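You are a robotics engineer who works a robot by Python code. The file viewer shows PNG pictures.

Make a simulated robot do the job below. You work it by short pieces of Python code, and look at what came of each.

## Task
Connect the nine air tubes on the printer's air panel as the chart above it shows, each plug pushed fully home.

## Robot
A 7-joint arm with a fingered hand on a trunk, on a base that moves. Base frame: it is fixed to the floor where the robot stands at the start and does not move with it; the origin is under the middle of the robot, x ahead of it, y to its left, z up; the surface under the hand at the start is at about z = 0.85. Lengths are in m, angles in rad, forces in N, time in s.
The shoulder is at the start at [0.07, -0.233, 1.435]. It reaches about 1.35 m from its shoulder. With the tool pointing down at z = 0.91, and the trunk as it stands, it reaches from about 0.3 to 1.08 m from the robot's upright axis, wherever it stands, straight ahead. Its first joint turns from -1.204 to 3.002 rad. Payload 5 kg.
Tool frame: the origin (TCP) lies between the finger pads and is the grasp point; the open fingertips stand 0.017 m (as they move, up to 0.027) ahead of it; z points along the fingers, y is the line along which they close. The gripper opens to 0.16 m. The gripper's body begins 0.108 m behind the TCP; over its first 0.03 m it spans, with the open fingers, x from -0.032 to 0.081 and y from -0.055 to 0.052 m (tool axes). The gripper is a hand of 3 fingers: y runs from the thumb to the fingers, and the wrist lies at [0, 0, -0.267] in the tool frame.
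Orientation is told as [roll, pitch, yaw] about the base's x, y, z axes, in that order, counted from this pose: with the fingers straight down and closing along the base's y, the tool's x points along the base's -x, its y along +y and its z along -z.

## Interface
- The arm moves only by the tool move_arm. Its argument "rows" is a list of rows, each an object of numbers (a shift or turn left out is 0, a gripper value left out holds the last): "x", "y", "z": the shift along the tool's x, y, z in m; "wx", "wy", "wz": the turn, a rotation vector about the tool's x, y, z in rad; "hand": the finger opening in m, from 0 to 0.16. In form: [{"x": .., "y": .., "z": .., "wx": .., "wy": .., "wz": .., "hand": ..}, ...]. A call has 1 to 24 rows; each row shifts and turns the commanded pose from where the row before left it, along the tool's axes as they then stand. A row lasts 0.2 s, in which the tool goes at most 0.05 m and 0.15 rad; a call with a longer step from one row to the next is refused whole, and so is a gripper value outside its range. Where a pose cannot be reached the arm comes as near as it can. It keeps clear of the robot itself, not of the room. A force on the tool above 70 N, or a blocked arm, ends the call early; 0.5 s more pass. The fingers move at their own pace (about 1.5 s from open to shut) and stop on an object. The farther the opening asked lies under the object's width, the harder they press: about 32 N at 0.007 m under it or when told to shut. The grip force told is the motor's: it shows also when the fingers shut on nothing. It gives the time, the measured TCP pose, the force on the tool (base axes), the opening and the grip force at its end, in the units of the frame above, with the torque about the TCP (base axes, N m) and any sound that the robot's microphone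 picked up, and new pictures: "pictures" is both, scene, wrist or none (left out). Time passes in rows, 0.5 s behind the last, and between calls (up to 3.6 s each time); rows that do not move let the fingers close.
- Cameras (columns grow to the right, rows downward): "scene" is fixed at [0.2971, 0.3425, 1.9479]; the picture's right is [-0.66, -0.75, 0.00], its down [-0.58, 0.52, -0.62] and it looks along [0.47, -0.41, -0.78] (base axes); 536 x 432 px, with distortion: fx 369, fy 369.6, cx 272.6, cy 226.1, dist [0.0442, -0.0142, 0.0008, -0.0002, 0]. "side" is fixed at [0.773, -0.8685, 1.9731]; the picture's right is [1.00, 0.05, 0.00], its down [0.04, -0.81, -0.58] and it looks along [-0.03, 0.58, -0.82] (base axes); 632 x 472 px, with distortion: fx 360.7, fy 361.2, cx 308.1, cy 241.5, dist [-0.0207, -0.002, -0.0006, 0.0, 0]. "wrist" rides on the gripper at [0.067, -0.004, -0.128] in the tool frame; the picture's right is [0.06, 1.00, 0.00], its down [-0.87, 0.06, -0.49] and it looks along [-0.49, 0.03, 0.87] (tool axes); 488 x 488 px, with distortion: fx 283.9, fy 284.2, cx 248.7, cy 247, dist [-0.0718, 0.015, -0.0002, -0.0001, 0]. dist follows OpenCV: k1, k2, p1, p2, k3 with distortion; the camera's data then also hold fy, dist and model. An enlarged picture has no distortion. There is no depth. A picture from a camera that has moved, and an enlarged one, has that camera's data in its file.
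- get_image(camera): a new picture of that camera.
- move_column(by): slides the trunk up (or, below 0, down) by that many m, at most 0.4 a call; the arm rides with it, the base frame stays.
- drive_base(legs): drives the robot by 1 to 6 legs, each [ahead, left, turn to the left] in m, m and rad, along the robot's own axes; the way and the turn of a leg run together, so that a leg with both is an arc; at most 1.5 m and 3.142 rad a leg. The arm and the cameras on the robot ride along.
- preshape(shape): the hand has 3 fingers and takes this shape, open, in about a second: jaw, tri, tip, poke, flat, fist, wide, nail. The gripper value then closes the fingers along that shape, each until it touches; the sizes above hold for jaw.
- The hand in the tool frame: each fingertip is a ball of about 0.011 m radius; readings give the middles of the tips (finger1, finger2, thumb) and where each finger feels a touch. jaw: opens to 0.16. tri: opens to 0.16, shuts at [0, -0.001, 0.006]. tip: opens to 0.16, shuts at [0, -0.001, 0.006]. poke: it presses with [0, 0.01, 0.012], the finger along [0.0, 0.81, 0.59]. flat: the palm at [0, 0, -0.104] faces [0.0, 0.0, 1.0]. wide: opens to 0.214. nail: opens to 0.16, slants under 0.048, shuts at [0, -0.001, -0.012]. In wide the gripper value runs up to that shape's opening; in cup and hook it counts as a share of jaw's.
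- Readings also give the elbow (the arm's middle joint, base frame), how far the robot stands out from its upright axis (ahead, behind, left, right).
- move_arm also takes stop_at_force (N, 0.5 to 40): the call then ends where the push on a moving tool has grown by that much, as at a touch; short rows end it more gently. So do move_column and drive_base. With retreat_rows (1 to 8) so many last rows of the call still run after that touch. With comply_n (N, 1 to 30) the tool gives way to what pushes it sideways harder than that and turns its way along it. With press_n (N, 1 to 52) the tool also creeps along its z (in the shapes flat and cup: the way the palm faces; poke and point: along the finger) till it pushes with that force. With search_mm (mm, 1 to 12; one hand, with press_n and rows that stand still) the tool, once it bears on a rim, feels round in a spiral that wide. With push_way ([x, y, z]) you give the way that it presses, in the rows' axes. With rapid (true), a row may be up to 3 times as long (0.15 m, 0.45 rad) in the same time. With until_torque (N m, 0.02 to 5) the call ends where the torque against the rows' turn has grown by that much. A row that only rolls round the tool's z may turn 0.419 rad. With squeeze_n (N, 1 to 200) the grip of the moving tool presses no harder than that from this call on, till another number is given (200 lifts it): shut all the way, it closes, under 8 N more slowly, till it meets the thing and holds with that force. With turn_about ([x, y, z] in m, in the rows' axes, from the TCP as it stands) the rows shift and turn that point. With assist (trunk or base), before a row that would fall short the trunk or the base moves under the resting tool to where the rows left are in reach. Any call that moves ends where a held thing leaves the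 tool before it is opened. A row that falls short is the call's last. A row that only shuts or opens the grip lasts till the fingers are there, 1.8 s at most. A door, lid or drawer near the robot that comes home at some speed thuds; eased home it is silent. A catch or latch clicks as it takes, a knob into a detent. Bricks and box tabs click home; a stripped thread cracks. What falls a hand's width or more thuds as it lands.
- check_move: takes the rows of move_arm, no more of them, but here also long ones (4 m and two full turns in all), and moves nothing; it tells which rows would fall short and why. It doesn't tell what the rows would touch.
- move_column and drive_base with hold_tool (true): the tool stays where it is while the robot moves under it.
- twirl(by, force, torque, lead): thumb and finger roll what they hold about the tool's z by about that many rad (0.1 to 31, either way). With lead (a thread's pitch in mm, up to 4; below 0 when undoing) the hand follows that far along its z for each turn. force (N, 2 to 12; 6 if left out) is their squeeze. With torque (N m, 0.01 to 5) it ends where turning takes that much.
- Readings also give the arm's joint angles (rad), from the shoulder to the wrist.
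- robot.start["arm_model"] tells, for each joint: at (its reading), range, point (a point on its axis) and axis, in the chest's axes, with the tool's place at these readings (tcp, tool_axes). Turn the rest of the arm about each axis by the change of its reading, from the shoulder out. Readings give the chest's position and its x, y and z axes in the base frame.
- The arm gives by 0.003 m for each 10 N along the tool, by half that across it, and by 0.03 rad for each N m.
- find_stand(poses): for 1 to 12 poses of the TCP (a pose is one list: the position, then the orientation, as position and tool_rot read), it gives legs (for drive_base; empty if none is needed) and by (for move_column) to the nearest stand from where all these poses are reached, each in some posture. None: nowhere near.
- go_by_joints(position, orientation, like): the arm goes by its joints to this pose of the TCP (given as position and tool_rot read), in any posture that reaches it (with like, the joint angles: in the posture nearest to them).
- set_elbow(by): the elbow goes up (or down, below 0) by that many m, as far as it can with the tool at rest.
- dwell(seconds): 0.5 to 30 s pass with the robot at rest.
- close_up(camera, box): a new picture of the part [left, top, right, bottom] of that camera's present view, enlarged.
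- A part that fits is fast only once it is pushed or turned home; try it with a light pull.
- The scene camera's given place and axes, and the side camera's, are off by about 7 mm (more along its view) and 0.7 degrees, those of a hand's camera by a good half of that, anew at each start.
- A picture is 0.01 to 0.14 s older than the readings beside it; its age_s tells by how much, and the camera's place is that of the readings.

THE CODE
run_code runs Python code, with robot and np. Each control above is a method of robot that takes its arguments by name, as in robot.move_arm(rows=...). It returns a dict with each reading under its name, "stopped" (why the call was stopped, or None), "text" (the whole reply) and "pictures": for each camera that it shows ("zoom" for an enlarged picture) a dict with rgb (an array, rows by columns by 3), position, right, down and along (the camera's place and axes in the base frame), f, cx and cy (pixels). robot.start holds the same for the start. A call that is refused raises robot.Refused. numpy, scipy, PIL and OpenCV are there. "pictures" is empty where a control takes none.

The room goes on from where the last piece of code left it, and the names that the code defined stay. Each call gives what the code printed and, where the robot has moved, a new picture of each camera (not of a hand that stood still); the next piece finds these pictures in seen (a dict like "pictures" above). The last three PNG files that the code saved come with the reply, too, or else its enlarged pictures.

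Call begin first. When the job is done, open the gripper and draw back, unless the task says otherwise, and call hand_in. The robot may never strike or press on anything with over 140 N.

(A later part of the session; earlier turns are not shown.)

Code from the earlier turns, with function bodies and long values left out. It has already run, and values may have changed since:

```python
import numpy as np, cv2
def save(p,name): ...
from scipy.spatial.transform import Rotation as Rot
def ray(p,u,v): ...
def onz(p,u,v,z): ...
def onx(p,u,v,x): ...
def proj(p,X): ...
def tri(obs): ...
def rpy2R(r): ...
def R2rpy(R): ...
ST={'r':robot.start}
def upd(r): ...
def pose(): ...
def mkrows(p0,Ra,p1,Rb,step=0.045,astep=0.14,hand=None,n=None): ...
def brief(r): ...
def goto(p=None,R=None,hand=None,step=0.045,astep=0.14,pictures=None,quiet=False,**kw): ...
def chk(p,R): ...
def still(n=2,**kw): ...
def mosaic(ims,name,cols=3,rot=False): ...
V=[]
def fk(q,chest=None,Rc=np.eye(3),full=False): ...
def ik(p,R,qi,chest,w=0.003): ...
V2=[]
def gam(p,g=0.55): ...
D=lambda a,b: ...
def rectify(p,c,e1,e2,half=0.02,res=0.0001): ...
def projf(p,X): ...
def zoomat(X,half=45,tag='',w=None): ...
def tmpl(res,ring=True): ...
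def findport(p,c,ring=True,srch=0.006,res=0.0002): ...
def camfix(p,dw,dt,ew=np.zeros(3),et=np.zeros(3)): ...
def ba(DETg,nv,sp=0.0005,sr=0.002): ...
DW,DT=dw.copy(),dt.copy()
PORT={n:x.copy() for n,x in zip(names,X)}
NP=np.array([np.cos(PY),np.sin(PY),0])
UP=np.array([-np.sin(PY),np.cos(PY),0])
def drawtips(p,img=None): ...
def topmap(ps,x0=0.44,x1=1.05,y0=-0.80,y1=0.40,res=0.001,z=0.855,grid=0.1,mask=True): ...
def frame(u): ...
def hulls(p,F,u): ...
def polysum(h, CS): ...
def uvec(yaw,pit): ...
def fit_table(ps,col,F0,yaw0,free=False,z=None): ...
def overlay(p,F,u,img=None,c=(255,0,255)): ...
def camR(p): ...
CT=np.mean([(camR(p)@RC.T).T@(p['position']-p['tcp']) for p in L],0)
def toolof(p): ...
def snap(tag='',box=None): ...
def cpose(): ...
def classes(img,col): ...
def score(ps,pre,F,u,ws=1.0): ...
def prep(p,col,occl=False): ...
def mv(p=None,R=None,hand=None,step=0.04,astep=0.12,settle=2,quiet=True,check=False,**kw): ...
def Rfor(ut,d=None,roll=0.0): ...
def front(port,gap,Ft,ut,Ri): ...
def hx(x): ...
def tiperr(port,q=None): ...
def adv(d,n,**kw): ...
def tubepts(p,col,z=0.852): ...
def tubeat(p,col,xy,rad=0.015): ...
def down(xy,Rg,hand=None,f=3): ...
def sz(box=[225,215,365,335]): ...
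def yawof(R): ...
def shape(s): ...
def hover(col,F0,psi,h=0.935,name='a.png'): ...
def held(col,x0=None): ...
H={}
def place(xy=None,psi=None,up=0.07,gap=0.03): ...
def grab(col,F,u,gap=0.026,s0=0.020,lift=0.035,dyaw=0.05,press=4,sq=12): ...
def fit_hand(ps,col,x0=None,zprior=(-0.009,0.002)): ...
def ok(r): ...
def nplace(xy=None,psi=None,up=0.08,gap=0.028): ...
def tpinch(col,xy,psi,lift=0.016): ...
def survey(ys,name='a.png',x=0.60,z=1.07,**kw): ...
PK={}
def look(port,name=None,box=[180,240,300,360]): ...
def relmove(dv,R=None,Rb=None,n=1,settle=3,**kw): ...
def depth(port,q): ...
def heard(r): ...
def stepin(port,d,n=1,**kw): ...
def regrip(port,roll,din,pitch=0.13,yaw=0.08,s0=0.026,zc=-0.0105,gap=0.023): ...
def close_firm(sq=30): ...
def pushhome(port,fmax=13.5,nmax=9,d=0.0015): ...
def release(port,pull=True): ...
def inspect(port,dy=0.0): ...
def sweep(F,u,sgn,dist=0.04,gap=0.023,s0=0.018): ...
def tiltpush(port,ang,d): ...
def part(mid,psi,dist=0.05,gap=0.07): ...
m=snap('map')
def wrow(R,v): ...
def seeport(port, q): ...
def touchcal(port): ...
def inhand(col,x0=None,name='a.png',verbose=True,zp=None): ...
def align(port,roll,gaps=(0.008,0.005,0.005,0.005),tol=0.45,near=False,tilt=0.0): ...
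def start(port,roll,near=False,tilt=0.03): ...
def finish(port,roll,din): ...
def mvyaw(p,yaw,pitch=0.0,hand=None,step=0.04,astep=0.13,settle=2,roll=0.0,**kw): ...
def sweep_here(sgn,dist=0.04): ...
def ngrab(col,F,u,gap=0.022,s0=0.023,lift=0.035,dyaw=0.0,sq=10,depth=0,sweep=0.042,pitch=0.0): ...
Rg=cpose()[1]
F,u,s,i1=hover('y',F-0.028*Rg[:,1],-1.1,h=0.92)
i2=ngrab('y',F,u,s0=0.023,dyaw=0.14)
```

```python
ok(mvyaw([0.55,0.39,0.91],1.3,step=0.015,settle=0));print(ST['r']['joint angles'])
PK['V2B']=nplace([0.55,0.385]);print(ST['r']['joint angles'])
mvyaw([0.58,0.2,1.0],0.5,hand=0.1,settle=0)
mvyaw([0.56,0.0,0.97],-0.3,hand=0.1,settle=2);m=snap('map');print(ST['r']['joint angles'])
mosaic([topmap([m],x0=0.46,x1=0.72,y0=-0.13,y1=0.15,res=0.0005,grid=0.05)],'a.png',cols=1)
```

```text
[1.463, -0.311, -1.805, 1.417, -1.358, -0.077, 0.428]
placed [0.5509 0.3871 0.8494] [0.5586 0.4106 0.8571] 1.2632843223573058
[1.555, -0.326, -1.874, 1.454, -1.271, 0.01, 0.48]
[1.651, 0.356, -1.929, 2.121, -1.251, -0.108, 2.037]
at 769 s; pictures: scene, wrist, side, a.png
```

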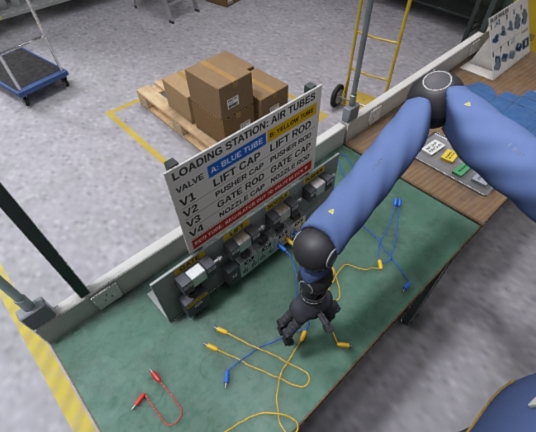

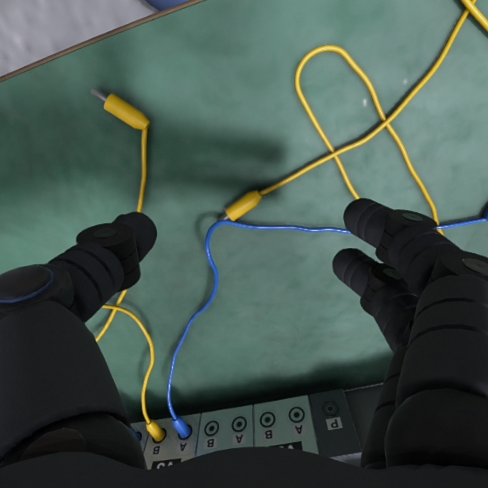

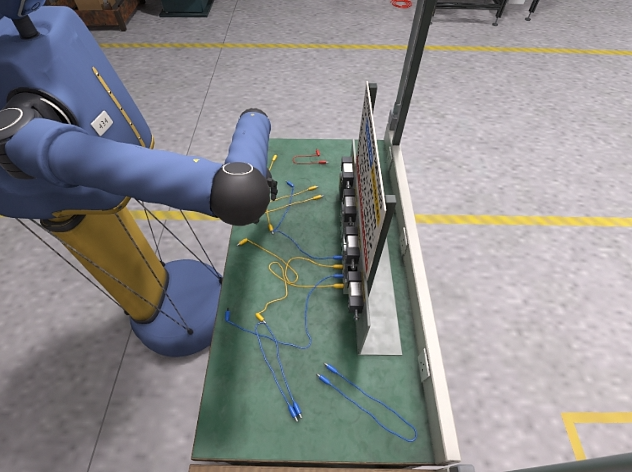

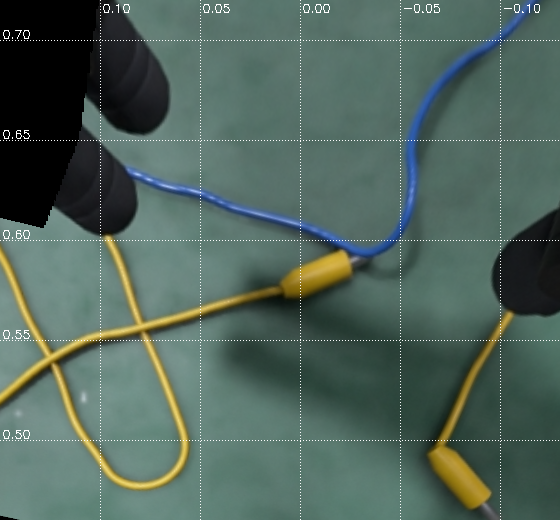

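```python
F,u,s,i1=hover('y',[0.589,-0.024],-1.1,h=0.92);print(ST['r']['joint angles'])
if s>250:
    sweep(F,u,-1,0.045,s0=0.026)
    F,u,s,i2=hover('y',F-0.035*cpose()[1][:,1],-1.1,h=0.92);mosaic([i1,i2],'a.png',cols=2)
```

```text
plug [ 0.5879 -0.0247  0.8565] psi -1.176 score 363
[1.595, 0.372, -1.977, 2.047, -1.208, -0.162, 2.742]
sweep at [0.5765 0.002  0.8521] None None
plug [ 0.5484 -0.036   0.8565] psi -1.570 score 387
at 782 s; pictures: scene, wrist, side, a.png
```

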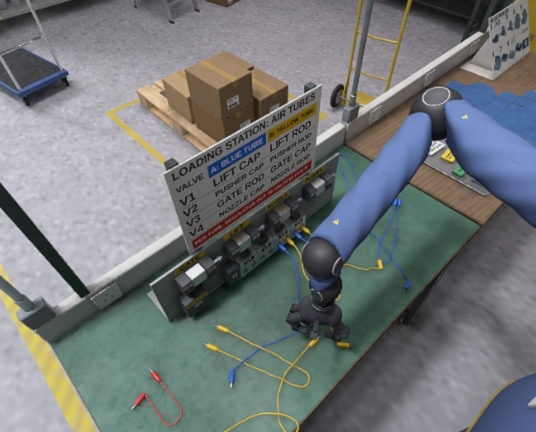

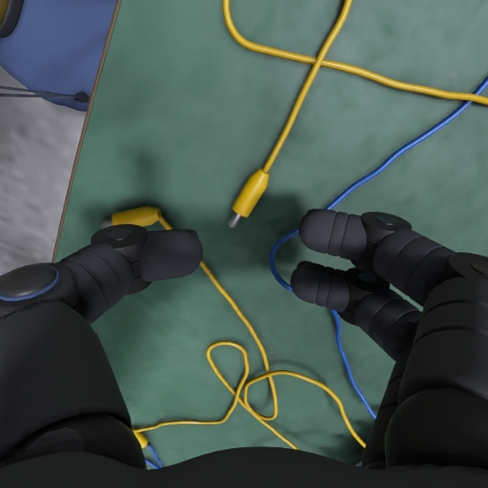

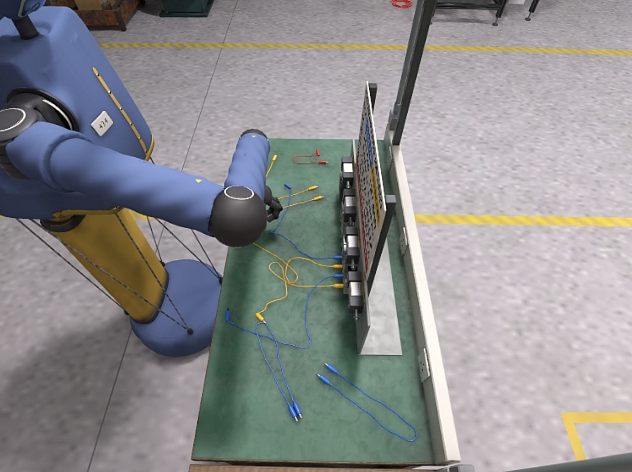

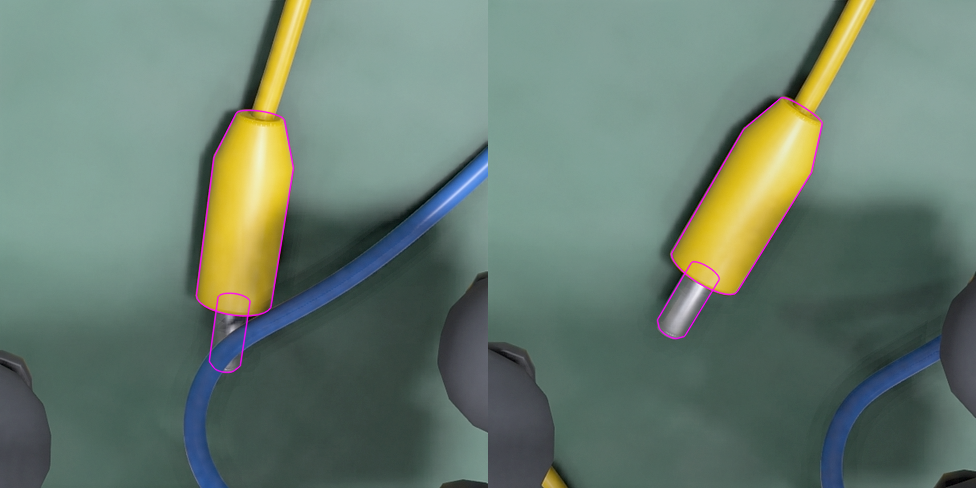

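```python
def approach(port,roll,tilt=0.03):
    Ri=Rot.from_rotvec(-tilt*UP).as_matrix()@Rfor(H['ut'],roll=roll)
    tgt=front(port,0.11,H['Ft'],H['ut'],Ri)+[0,0,0.04 if PORT[port][2]<0.95 else 0]
    ok(mv(tgt,Ri,step=0.025,astep=0.1,check=True));print(ST['r']['joint angles'],ST['r']['elbow'])
    x0=H['x'].copy();img=held(H['col'],x0)
    if abs(H['x'][4]-x0[4])>6 or np.linalg.norm(H['x'][:3]-x0[:3])>7:
        mosaic([img],'a.png',cols=1);raise RuntimeError('fit jumped')
    return img
i2=ngrab('y',F,u,s0=0.023,dyaw=0.24,gap=0.026);print(ST['r']['joint angles'])
ok(mvyaw([0.60,-0.06,0.96],-0.7,step=0.025,settle=0))
i3=approach('V2B',-0.4)
mosaic([i2,i3],'a.png',cols=2)
```

```text
down [ 0.5491 -0.0124  0.8492] [0.0013 0.0007] [1.0, -0.1, 4.3] [[0.0182, 0.0183, -0.0009], [-0.0132, 0.0181, -0.0021], [0.0001, -0.0248, -0.0008]]
gf 7.5 tips [[0.015, 0.0119, -0.0118], [-0.0153, 0.0117, -0.0114], [0.001, -0.0159, -0.0134]] touch [[0.01, 0.004, -0.0091], [-0.0142, 0.0043, -0.0097], [-0.0005, -0.0074, -0.0114]] None
inhand F [-0.0221 -0.0039 -0.0081] yaw 0.168 pitch 0.021 tip [-0.0359 -0.0062 -0.0078] score 584 touchz [-0.0091, -0.0097, -0.0114]
[1.496, 0.374, -1.957, 2.07, -1.243, -0.26, 2.998]
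[1.798, 0.195, -2.281, 1.799, -1.274, 0.003, 1.337] [0.6165, -0.3128, 1.5333]
inhand F [-0.0231 -0.0041 -0.0064] yaw 0.173 pitch 0.011 tip [-0.0369 -0.0065 -0.0063] score 559 touchz [-0.0088, -0.0092, -0.0103]
at 796 s; pictures: scene, wrist, side, a.png
```

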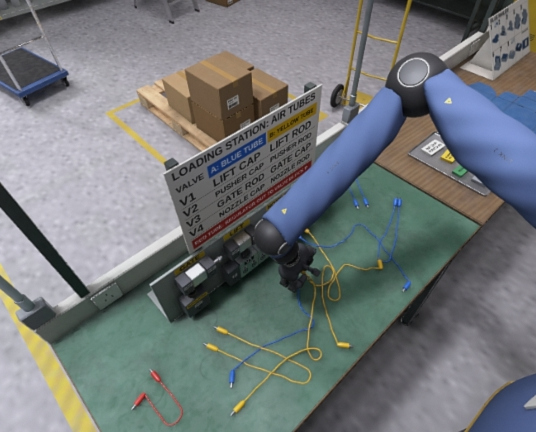

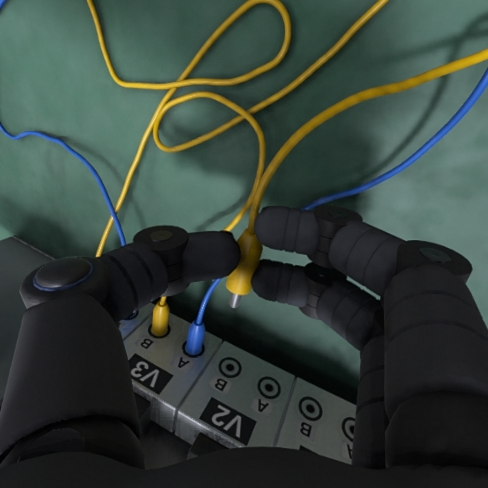

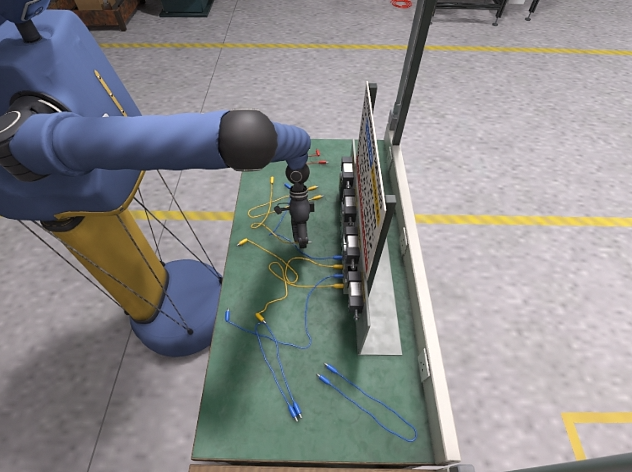

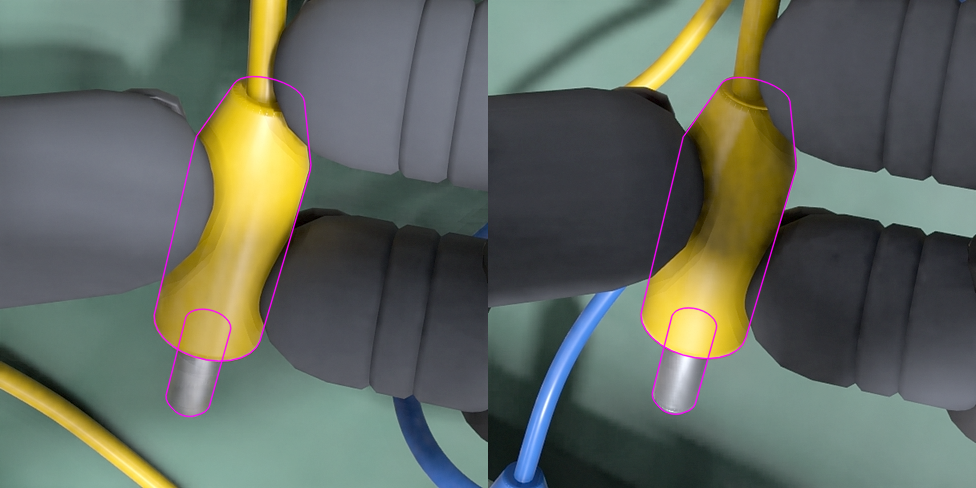

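```python
def blend():
    # pull the in-hand depth half way to what the finger touches say, along the camera ray
    r=ST['r'];tc=r.get('touch');tp=r['fingertips']
    zs=[t[2]+0.55*(t[2]-b[2]) for t,b in zip(tc[1:],tp[1:]) if t] if tc else []
    if not zs: return
    zt=np.mean(zs)-0.0006;zc=(H['Ft']-0.015*H['ut'])[2];dz=0.5*(zt-zc)
    tip=H['Ft']+0.014*H['ut'];d=tip-CT;H['Ft']=H['Ft']+d/d[2]*dz;print('blend dz %.1f'%(dz*1000))
blend()
ims,e,f=start('V2B',-0.4);mosaic(ims,'a.png',cols=2)
```

```text
blend dz -1.2
tip [-13.38  -1.68  -1.26] off [-0.5 -0.7 -0.3] sc 0.93 dir [ 1.    -0.007  0.03 ] [0.13, 0.22, 0.01]
tip [-7.15  1.06 -0.77] off [ 0.  -0.6  0.2] sc 0.90 dir [1.    0.002 0.03 ] [-0.27, 0.34, -0.23]
tip [-5.26  0.29 -0.33] off [-0.3 -0.7 -0.1] sc 0.91 dir [1.    0.002 0.03 ] [-0.21, 0.14, -0.38]
d [ 1.9 -1.3  1.2] F [-0.36, 0.45, -0.58] T [0.02, 0.01, 0.0] gf 8.2  []
at 804 s; pictures: scene, wrist, side, a.png
```

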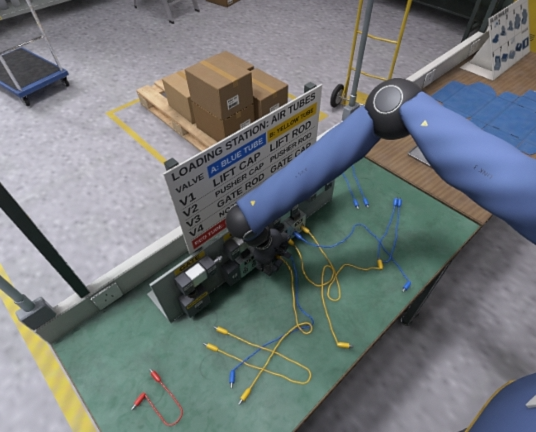

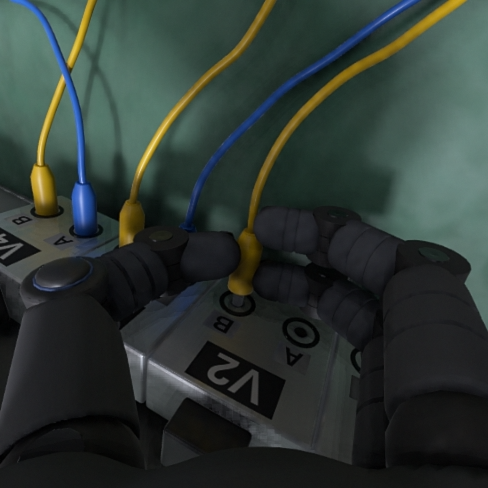

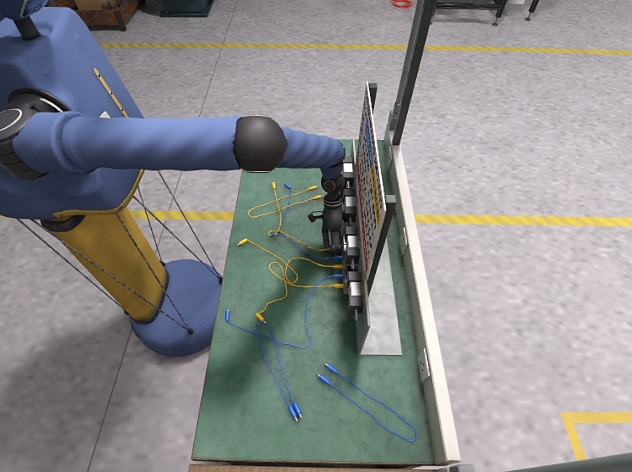

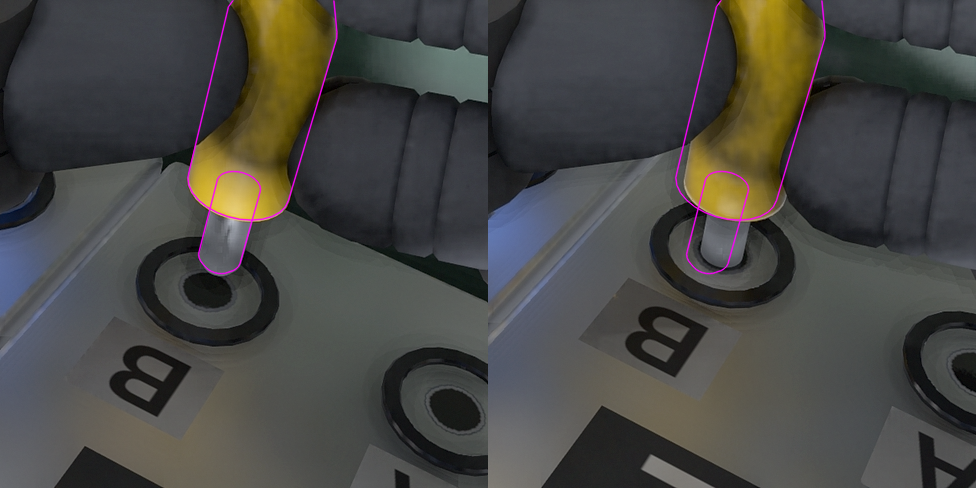

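```python
def deeper(port,e,f):
    k=0;img=None;r=ST['r']
    while e[0]<6.5 and f<6.5 and k<4:
        if abs(r['wrist_torque'][1])>0.12: img,e=tiltpush(port,0.035,0.002);r=ST['r'];f=-np.dot(r['mean force'],NP)
        else: r,img,e,f=stepin(port,0.002)
        k+=1
    return img,e,f
def start(port,roll,near=False,tilt=0.03):
    for attempt in range(3):
        i1=align(port,roll,near=near or attempt>0,tilt=tilt);e0=H['e'][0]
        r,img,e,f=stepin(port,0.004-e0,n=int((0.004-e0)/0.001),stop_at_force=4)
        if r['stopped'] and e[0]<2.2:
            r,img,e,f=stepin(port,0.0006)
            if e[0]<2.8 and f>2:
                tt,err=touchcal(port);relmove(-NP*0.004,n=2,settle=1)
                if np.hypot(err[1],err[2])>0.009: raise RuntimeError('far off')
                H['Ft']=tt-0.014*H['ut'];continue
        break
    i2,e,f=deeper(port,e,f)
    return [i1,img if i2 is None else i2],e,f
relmove(UP*0.001,settle=1)
img,e,f=deeper('V2B',e,f);mosaic([img],'b.png',cols=1)
if e[0]>5.5 and f>1.5: finish('V2B',-0.4,e[0]/1000)
```

```text
d [ 4.2 -0.8  2.3] F [-3.15, 0.47, -0.48] T [-0.01, 0.0, 0.03] gf 10.1  []
d [6.  0.6 1.4] F [-4.56, -0.3, -0.45] T [0.01, -0.03, 0.05] gf 10.4  []
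d [7.8 0.7 1.8] F [-3.04, -0.76, -0.24] T [-0.01, 0.02, -0.06] gf 9.7  []
regrip pose [ 9.2  1.  -1.3] [0.01, -0.18, 0.24] None
closed [-0.46, -0.22, 0.08] [-0.04, -0.01, -0.02] 26.0 [[0.0147, 0.0071, -0.0123], [-0.0152, 0.0134, -0.0136], [0.0, -0.0149, -0.014]] [[0.0066, 0.0046, -0.011], [-0.014, 0.005, -0.0108], [-0.0004, -0.0072, -0.0106]]
d [ 8.9 -1.   0.1] F [-5.39, 1.21, -0.07] T [-0.02, -0.01, 0.08] gf 25.3  []
d [9.3 0.5 0.3] F [-6.76, -0.15, -0.19] T [0.01, -0.04, 0.08] gf 25.6  []
d [ 9.9  1.2 -0.2] F [-9.57, 0.83, 0.07] T [-0.05, -0.09, 0.04] gf 26.2  []
d [10.4  0.7  0.3] F [-10.8, -0.4, 0.06] T [0.02, -0.13, -0.01] gf 26.0  []
d [12.9  1.8 -0.4] F [-8.8, 0.52, 0.14] T [0.01, -0.05, 0.07] gf 25.6  ['heard: snap']
d [14.8  1.1 -0.2] F [-11.38, 0.09, -0.06] T [-0.01, -0.14, 0.07] gf 25.9  []
d [15.   1.1 -0.2] F [-15.49, -0.5, 0.01] T [0.04, -0.16, 0.1] gf 26.3  []
snapped True
d [14.5  1.  -0.2] F [-2.61, 0.88, 0.44] T [0.0, 0.01, 0.11] gf 26.1  []
d [15.4  0.2  0.5] F [5.94, 1.65, -0.05] T [-0.04, 0.1, 0.02] gf 26.0  []
at 829 s; pictures: scene, wrist, side, b.png, a.png
```

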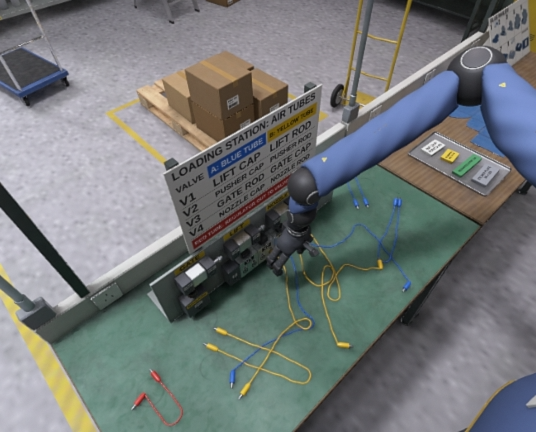

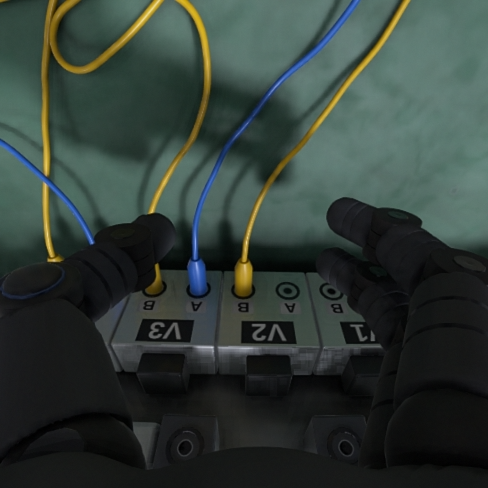

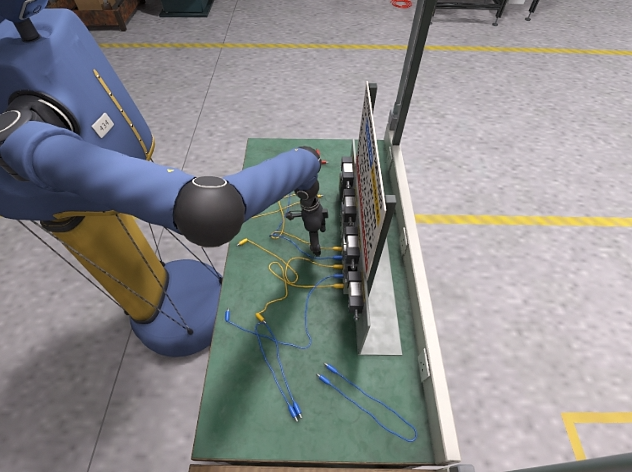

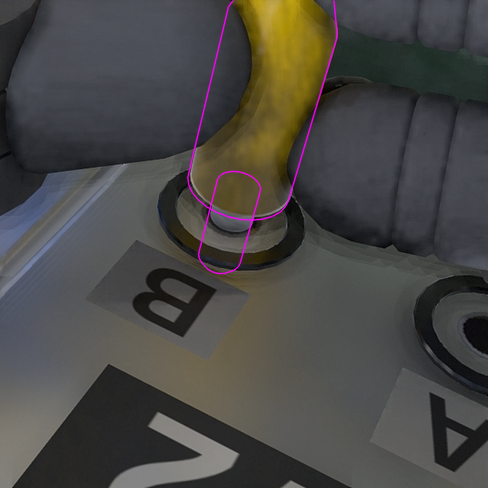

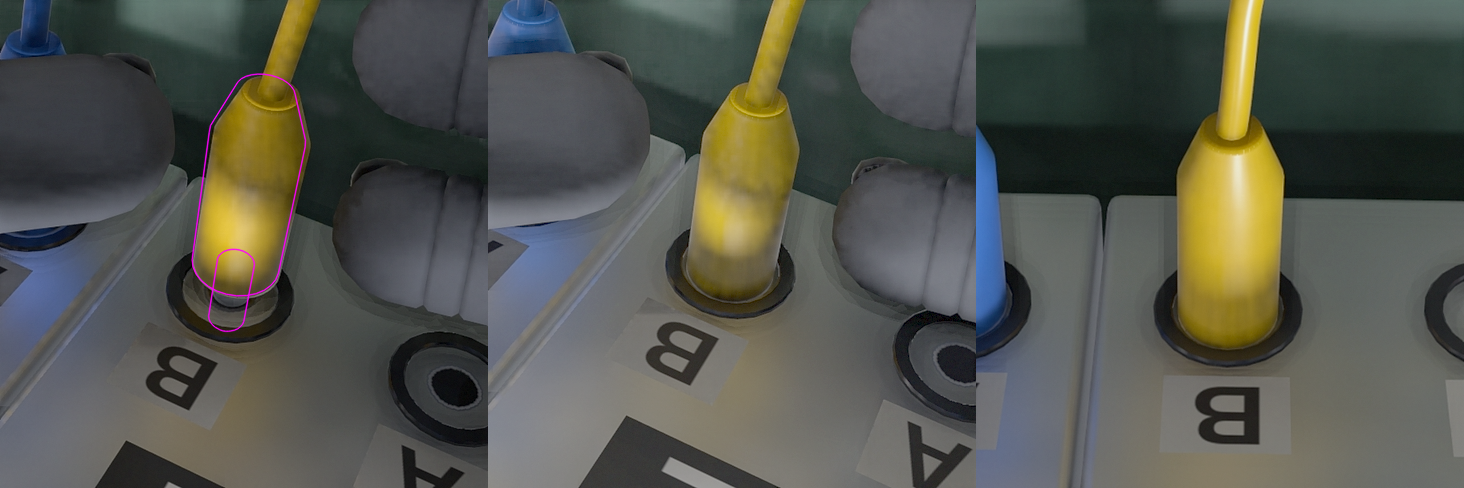

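```python
cf=lambda p:camfix(p,DW,DT)
print('chart red corner',tri([(cf(V2[0]),268,421),(cf(V2[1]),640-488,409)]),tri([(cf(V[0]),271,396),(cf(V[1]),167,395)]))
print('plate corner',tri([(cf(V[0]),159,173),(cf(V[1]),80,173)]))
ms=survey([-0.3,-0.05,0.18],'b.png',y0=-0.55,y1=0.45)
```

```text
chart red corner (array([ 0.908 , -0.3473,  1.1022]), array([0.0026, 0.0026])) (array([ 0.9052, -0.3481,  1.1044]), array([0.0002, 0.0002]))
plate corner (array([ 0.9022, -0.4895,  0.8586]), array([0.0007, 0.0007]))
at 835 s; pictures: scene, wrist, side, b.png
```

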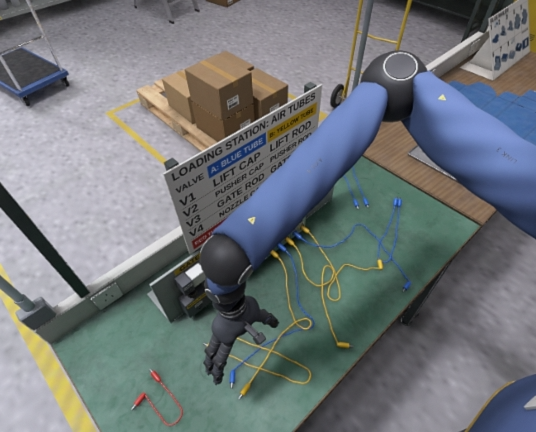

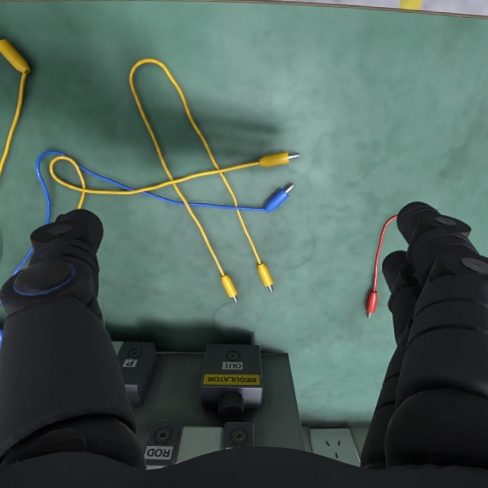

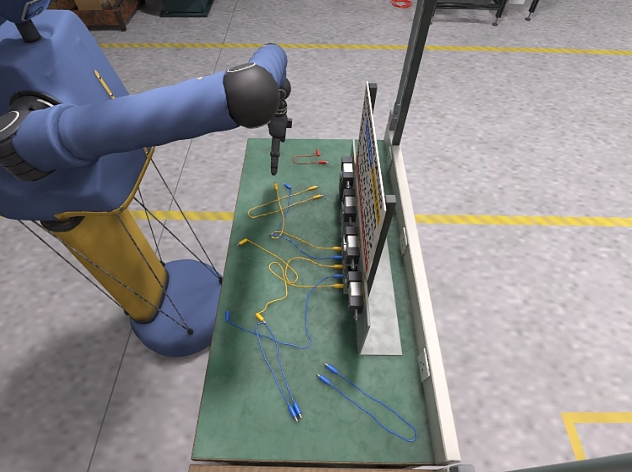

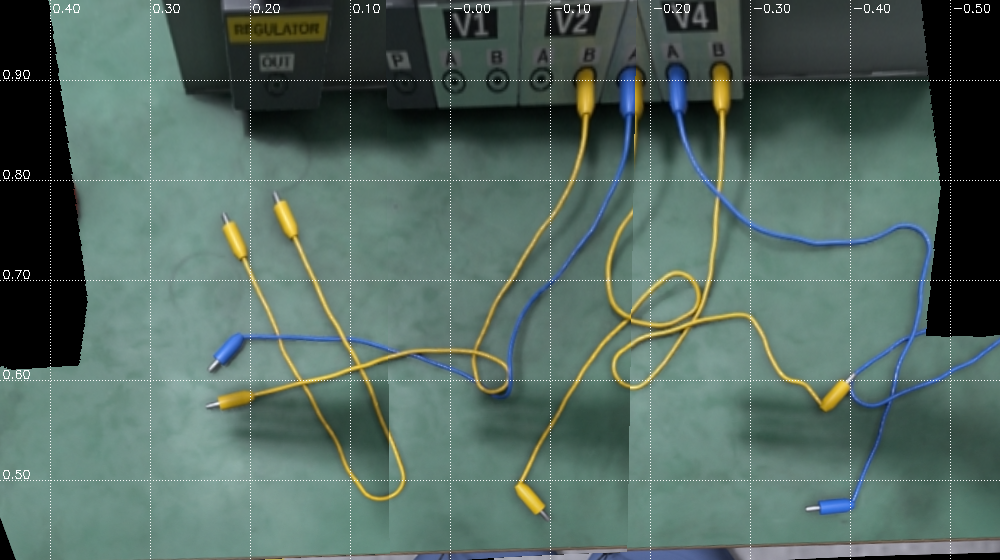

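```python
F,u,s,i1=hover('y',[0.577,0.232],1.78,h=0.92)
assert s>250
i2=ngrab('y',F,u)
ok(mvyaw([0.60,0.12,1.02],1.0,step=0.03,settle=0))
ok(mvyaw([0.64,-0.10,1.10],0.2,step=0.03,settle=0))
ok(mvyaw([0.68,-0.30,1.06],-0.1,step=0.03,settle=0))
i3=approach('PUR',-0.15)
mosaic([i1,i2,i3],'a.png',cols=3)
```

```text
plug [0.5754 0.229  0.8565] psi 1.808 score 287
down [0.5803 0.2095 0.8566] [-0.0011  0.0028] [-0.3, -0.4, 2.4] [None, None, [-0.0021, -0.0487, -0.0071]]
sweep first
plug [0.5403 0.2125 0.8565] psi 2.122 score 371
down [0.5527 0.1943 0.8486] [-0.      0.0011] [-0.1, 0.4, 4.3] [[0.0137, 0.0206, -0.002], [-0.0158, 0.0211, -0.002], [0.0002, -0.0234, -0.0015]]
gf 7.5 tips [[0.0155, 0.0118, -0.0111], [-0.0151, 0.013, -0.0124], [0.0007, -0.016, -0.0141]] touch [[0.0099, 0.0046, -0.0101], [-0.0134, 0.0048, -0.0102], [-0.0005, -0.0054, -0.0112]] None
inhand F [-0.0231 -0.0021 -0.0076] yaw 0.117 pitch -0.006 tip [-0.037  -0.0037 -0.0077] score 581 touchz [-0.0101, -0.0102, -0.0112]
[1.929, 0.859, -2.239, 1.906, -1.243, -0.016, 0.852] [0.4423, -0.6381, 1.5483]
inhand F [-0.0242 -0.0027 -0.0082] yaw 0.169 pitch -0.259 tip [-0.0375 -0.005  -0.0118] score 567 touchz [-0.0105, -0.009, -0.0103]
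Traceback (most recent call last):
  File "code91", line 8, in <module>
    i3=approach('PUR',-0.15)
  File "code87", line 8, in approach
    mosaic([img],'a.png',cols=1);raise RuntimeError('fit jumped')
                                 ^^^^^^^^^^^^^^^^^^^^^^^^^^^^^^^^
RuntimeError: fit jumped
at 871 s; pictures: scene, wrist, side, a.png
```

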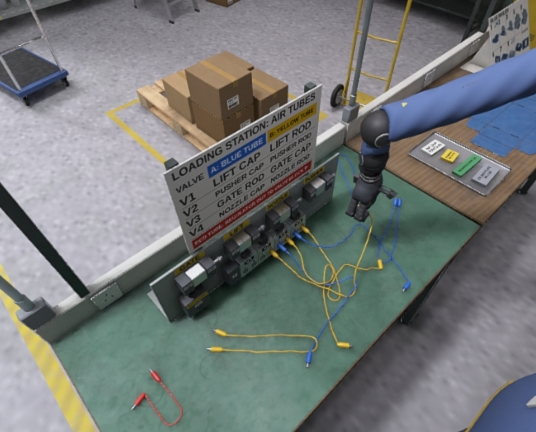

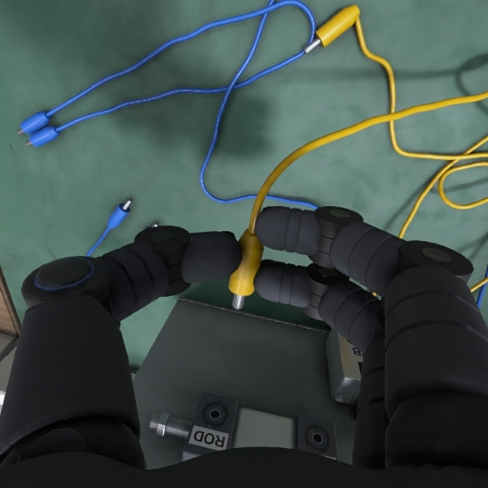

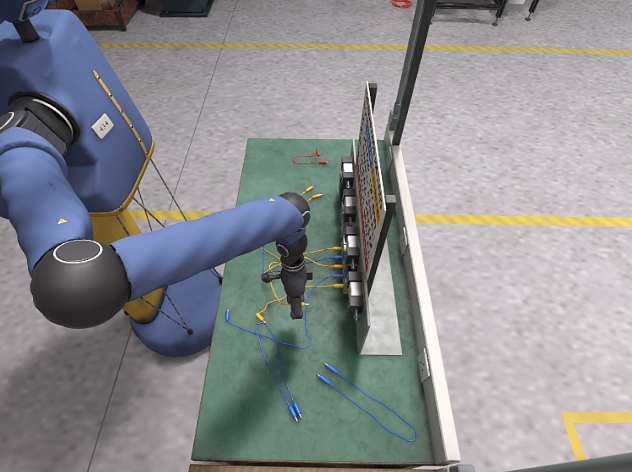

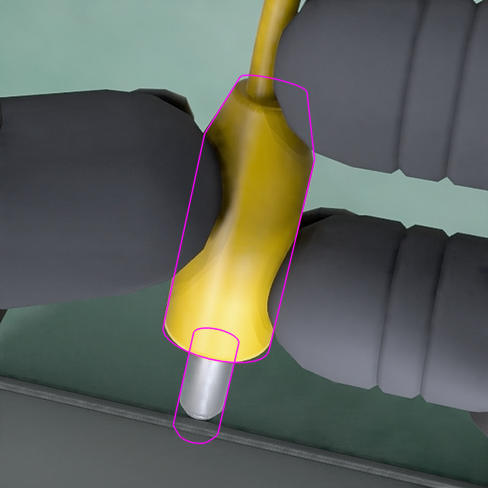

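```python
relmove(-NP*0.04,n=2,settle=2)
i3=held('y',np.array([-23.1,-2.1,-7.6,5.9,0]))
s0=robot.close_up(camera='scene',box=[270,225,390,375])['pictures']['zoom']
mosaic([i3,s0],'a.png',cols=2)
```

```text
inhand F [-0.0235 -0.0025 -0.0067] yaw 0.133 pitch -0.004 tip [-0.0374 -0.0043 -0.0068] score 559 touchz [-0.0092, -0.0092, -0.0095]
at 872 s; pictures: scene, wrist, side, a.png
```

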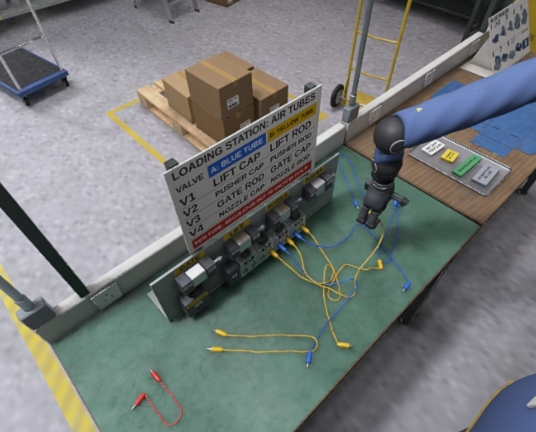

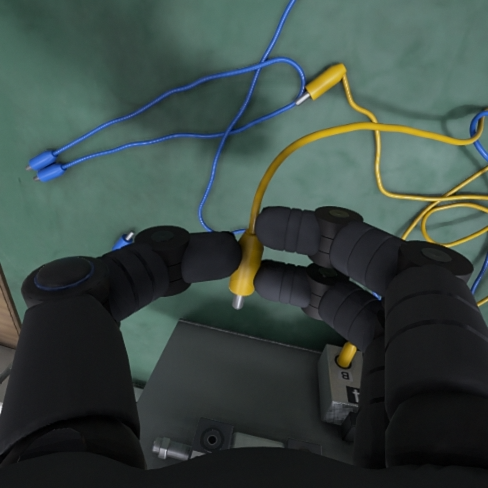

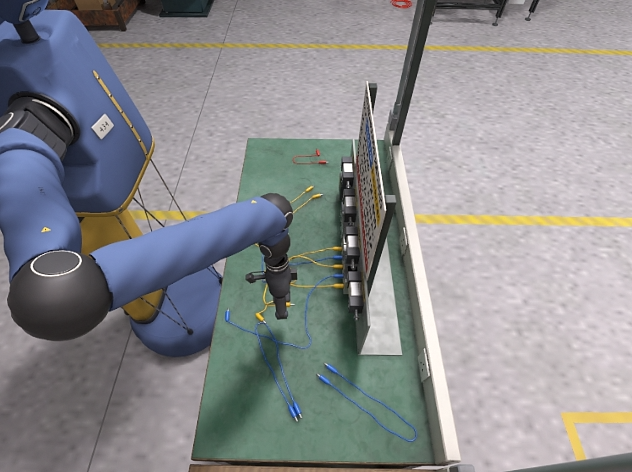

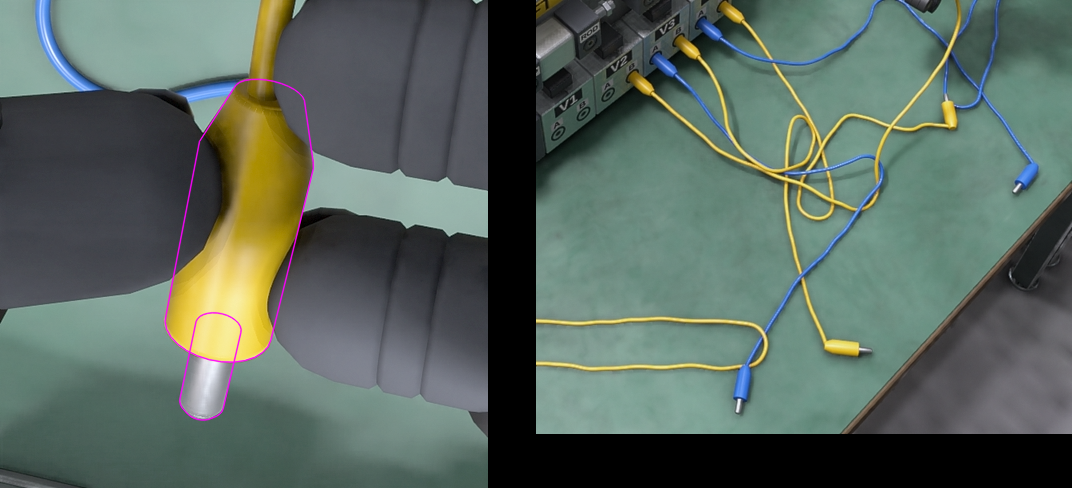

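```python
def approach(port,roll,tilt=0.03):
    Ri=Rot.from_rotvec(-tilt*UP).as_matrix()@Rfor(H['ut'],roll=roll)
    up=PORT[port][2]>0.95
    tgt=front(port,0.16 if up else 0.11,H['Ft'],H['ut'],Ri)+[0,0,0.0 if up else 0.04]
    ok(mv(tgt,Ri,step=0.025,astep=0.1,check=True));print(ST['r']['joint angles'],ST['r']['elbow'])
    x0=H['x'].copy();img=held(H['col'],x0)
    if abs(H['x'][4]-x0[4])>6 or np.linalg.norm(H['x'][:3]-x0[:3])>7:
        mosaic([img],'a.png',cols=1);raise RuntimeError('fit jumped')
    blend();return img
blend()
i1=align('PUR',-0.15,tilt=0.04)
mosaic([gam(i1,0.7),sz([290,220,410,340])],'a.png',cols=2)
```

```text
blend dz -0.9
tip [-13.65  -0.71  -0.28] off [-0.5  0.  -0.5] sc 0.89 dir [0.999 0.    0.044] [-0.51, 0.16, -0.59]
tip [-8.95  0.86  1.19] off [-0.9 -0.2 -0.9] sc 0.87 dir [0.999 0.    0.045] [-0.28, 0.3, -0.18]
tip [-5.8  -0.01  0.9 ] off [ 0.4 -0.6  0.4] sc 0.87 dir [1.    0.001 0.029] [-0.08, 0.28, 0.36]
tip [-4.11 -1.1  -1.97] off [0.2 0.4 0.2] sc 0.84 dir [ 1.    -0.002  0.029] [-0.42, 0.24, -0.3]
tip [-5.81  0.22  0.92] off [-0.6 -0.6 -0.6] sc 0.88 dir [1.    0.001 0.031] [-0.23, 0.17, -0.29]
at 881 s; pictures: scene, wrist, side, a.png
```

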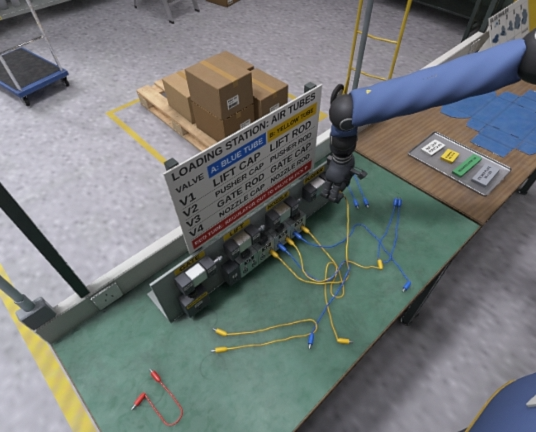

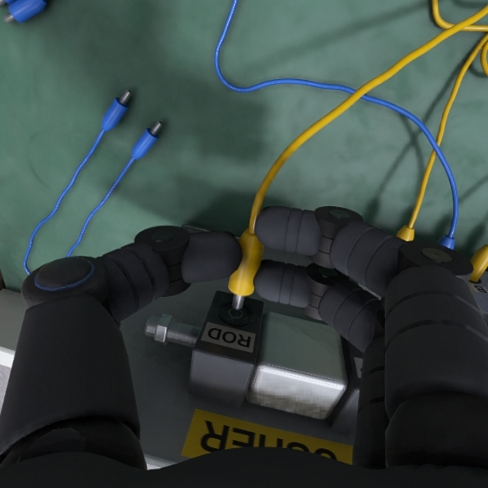

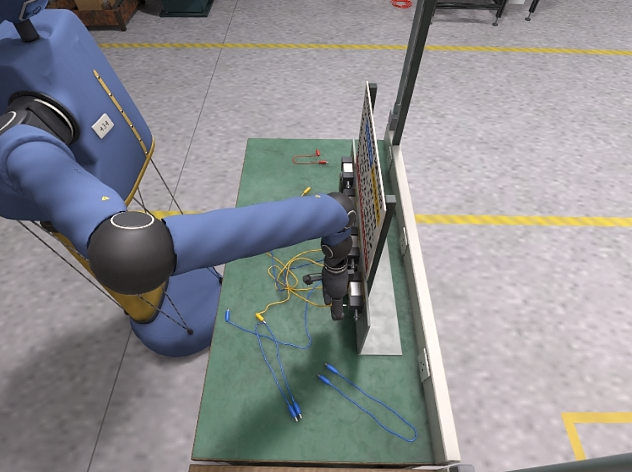

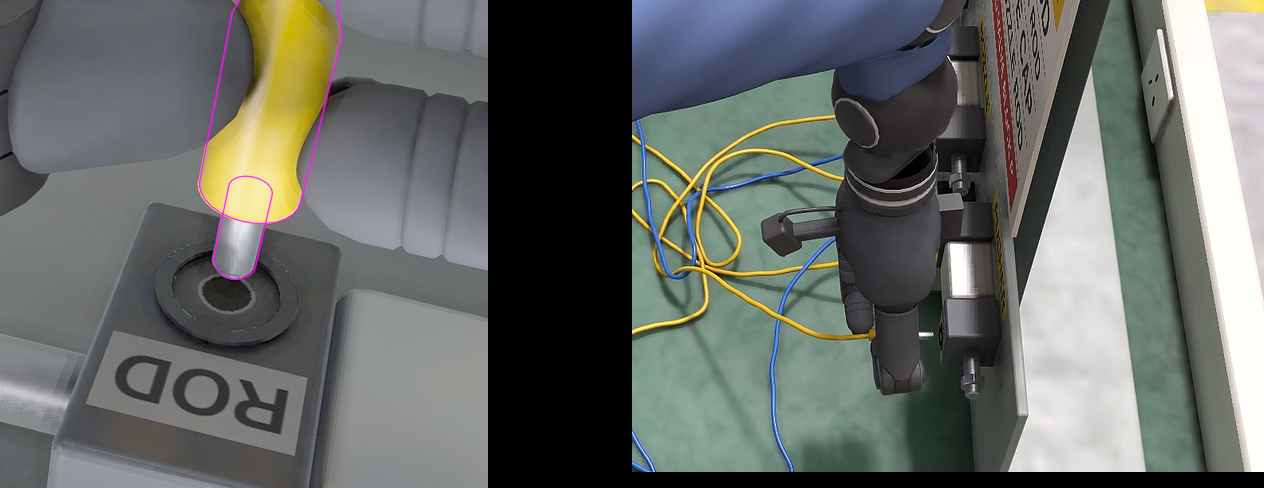

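```python
def enter(port):
    e0=H['e'][0]
    r,img,e,f=stepin(port,0.004-e0,n=int((0.004-e0)/0.001),stop_at_force=4)
    return r,img,e,f
def inspect(port,dy=0.0):
    P=PORT[port]
    ok(mvyaw([P[0]-0.085,P[1]+dy,P[2]+0.05],0,pitch=-0.15,hand=0.08,settle=3))
    q=zoomat(P-0.012*NP,40);INS[port]=q
    return gam(q,0.7)
INS={}
r,img,e,f=enter('PUR');mosaic([img],'b.png',cols=1)
if e[0]>1.8 and not(r['stopped'] and e[0]<2.5):
    img,e,f=deeper('PUR',e,f)
    if e[0]>5.5 and f>1.5: finish('PUR',-0.15,e[0]/1000)
```

```text
d [3.5 1.9 2.1] F [-1.46, -0.62, -0.35] T [-0.01, -0.08, -0.01] gf 6.9  []
d [6.5 1.8 0. ] F [-4.18, -0.28, -0.41] T [0.01, -0.02, -0.03] gf 10.0  []
d [ 9.   2.4 -0.8] F [-3.11, -1.17, -0.48] T [-0.02, -0.03, -0.03] gf 9.6  []
regrip pose [9.6 1.  2.6] [0.09, -0.07, 0.28] None
closed [-0.71, 0.26, 0.1] [0.01, -0.02, -0.03] 24.0 [[0.0145, 0.0074, -0.0112], [-0.0152, 0.0122, -0.0115], [0.0, -0.0151, -0.0121]] [[0.008, 0.0031, -0.009], [-0.0134, 0.0056, -0.0065], [-0.0016, -0.0063, -0.0094]]
d [10.2  0.8  2.1] F [-5.65, 0.85, 0.73] T [-0.01, -0.07, -0.01] gf 26.0  []
d [10.6  0.9  2.3] F [-10.09, 1.11, 0.64] T [-0.01, -0.08, -0.01] gf 26.1  []
d [8.9 1.2 2.4] F [-14.49, 1.55, 2.09] T [0.01, -0.16, 0.0] gf 26.3  []
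d [11.1 -0.5  2.3] F [-18.02, 1.42, 2.35] T [0.0, -0.16, 0.04] gf 25.8  []
d [11.5 -0.5  2.4] F [-20.6, 2.65, 1.81] T [-0.02, -0.16, 0.03] gf 25.9  []
snapped False
at 896 s; pictures: scene, wrist, side, b.png, a.png
```

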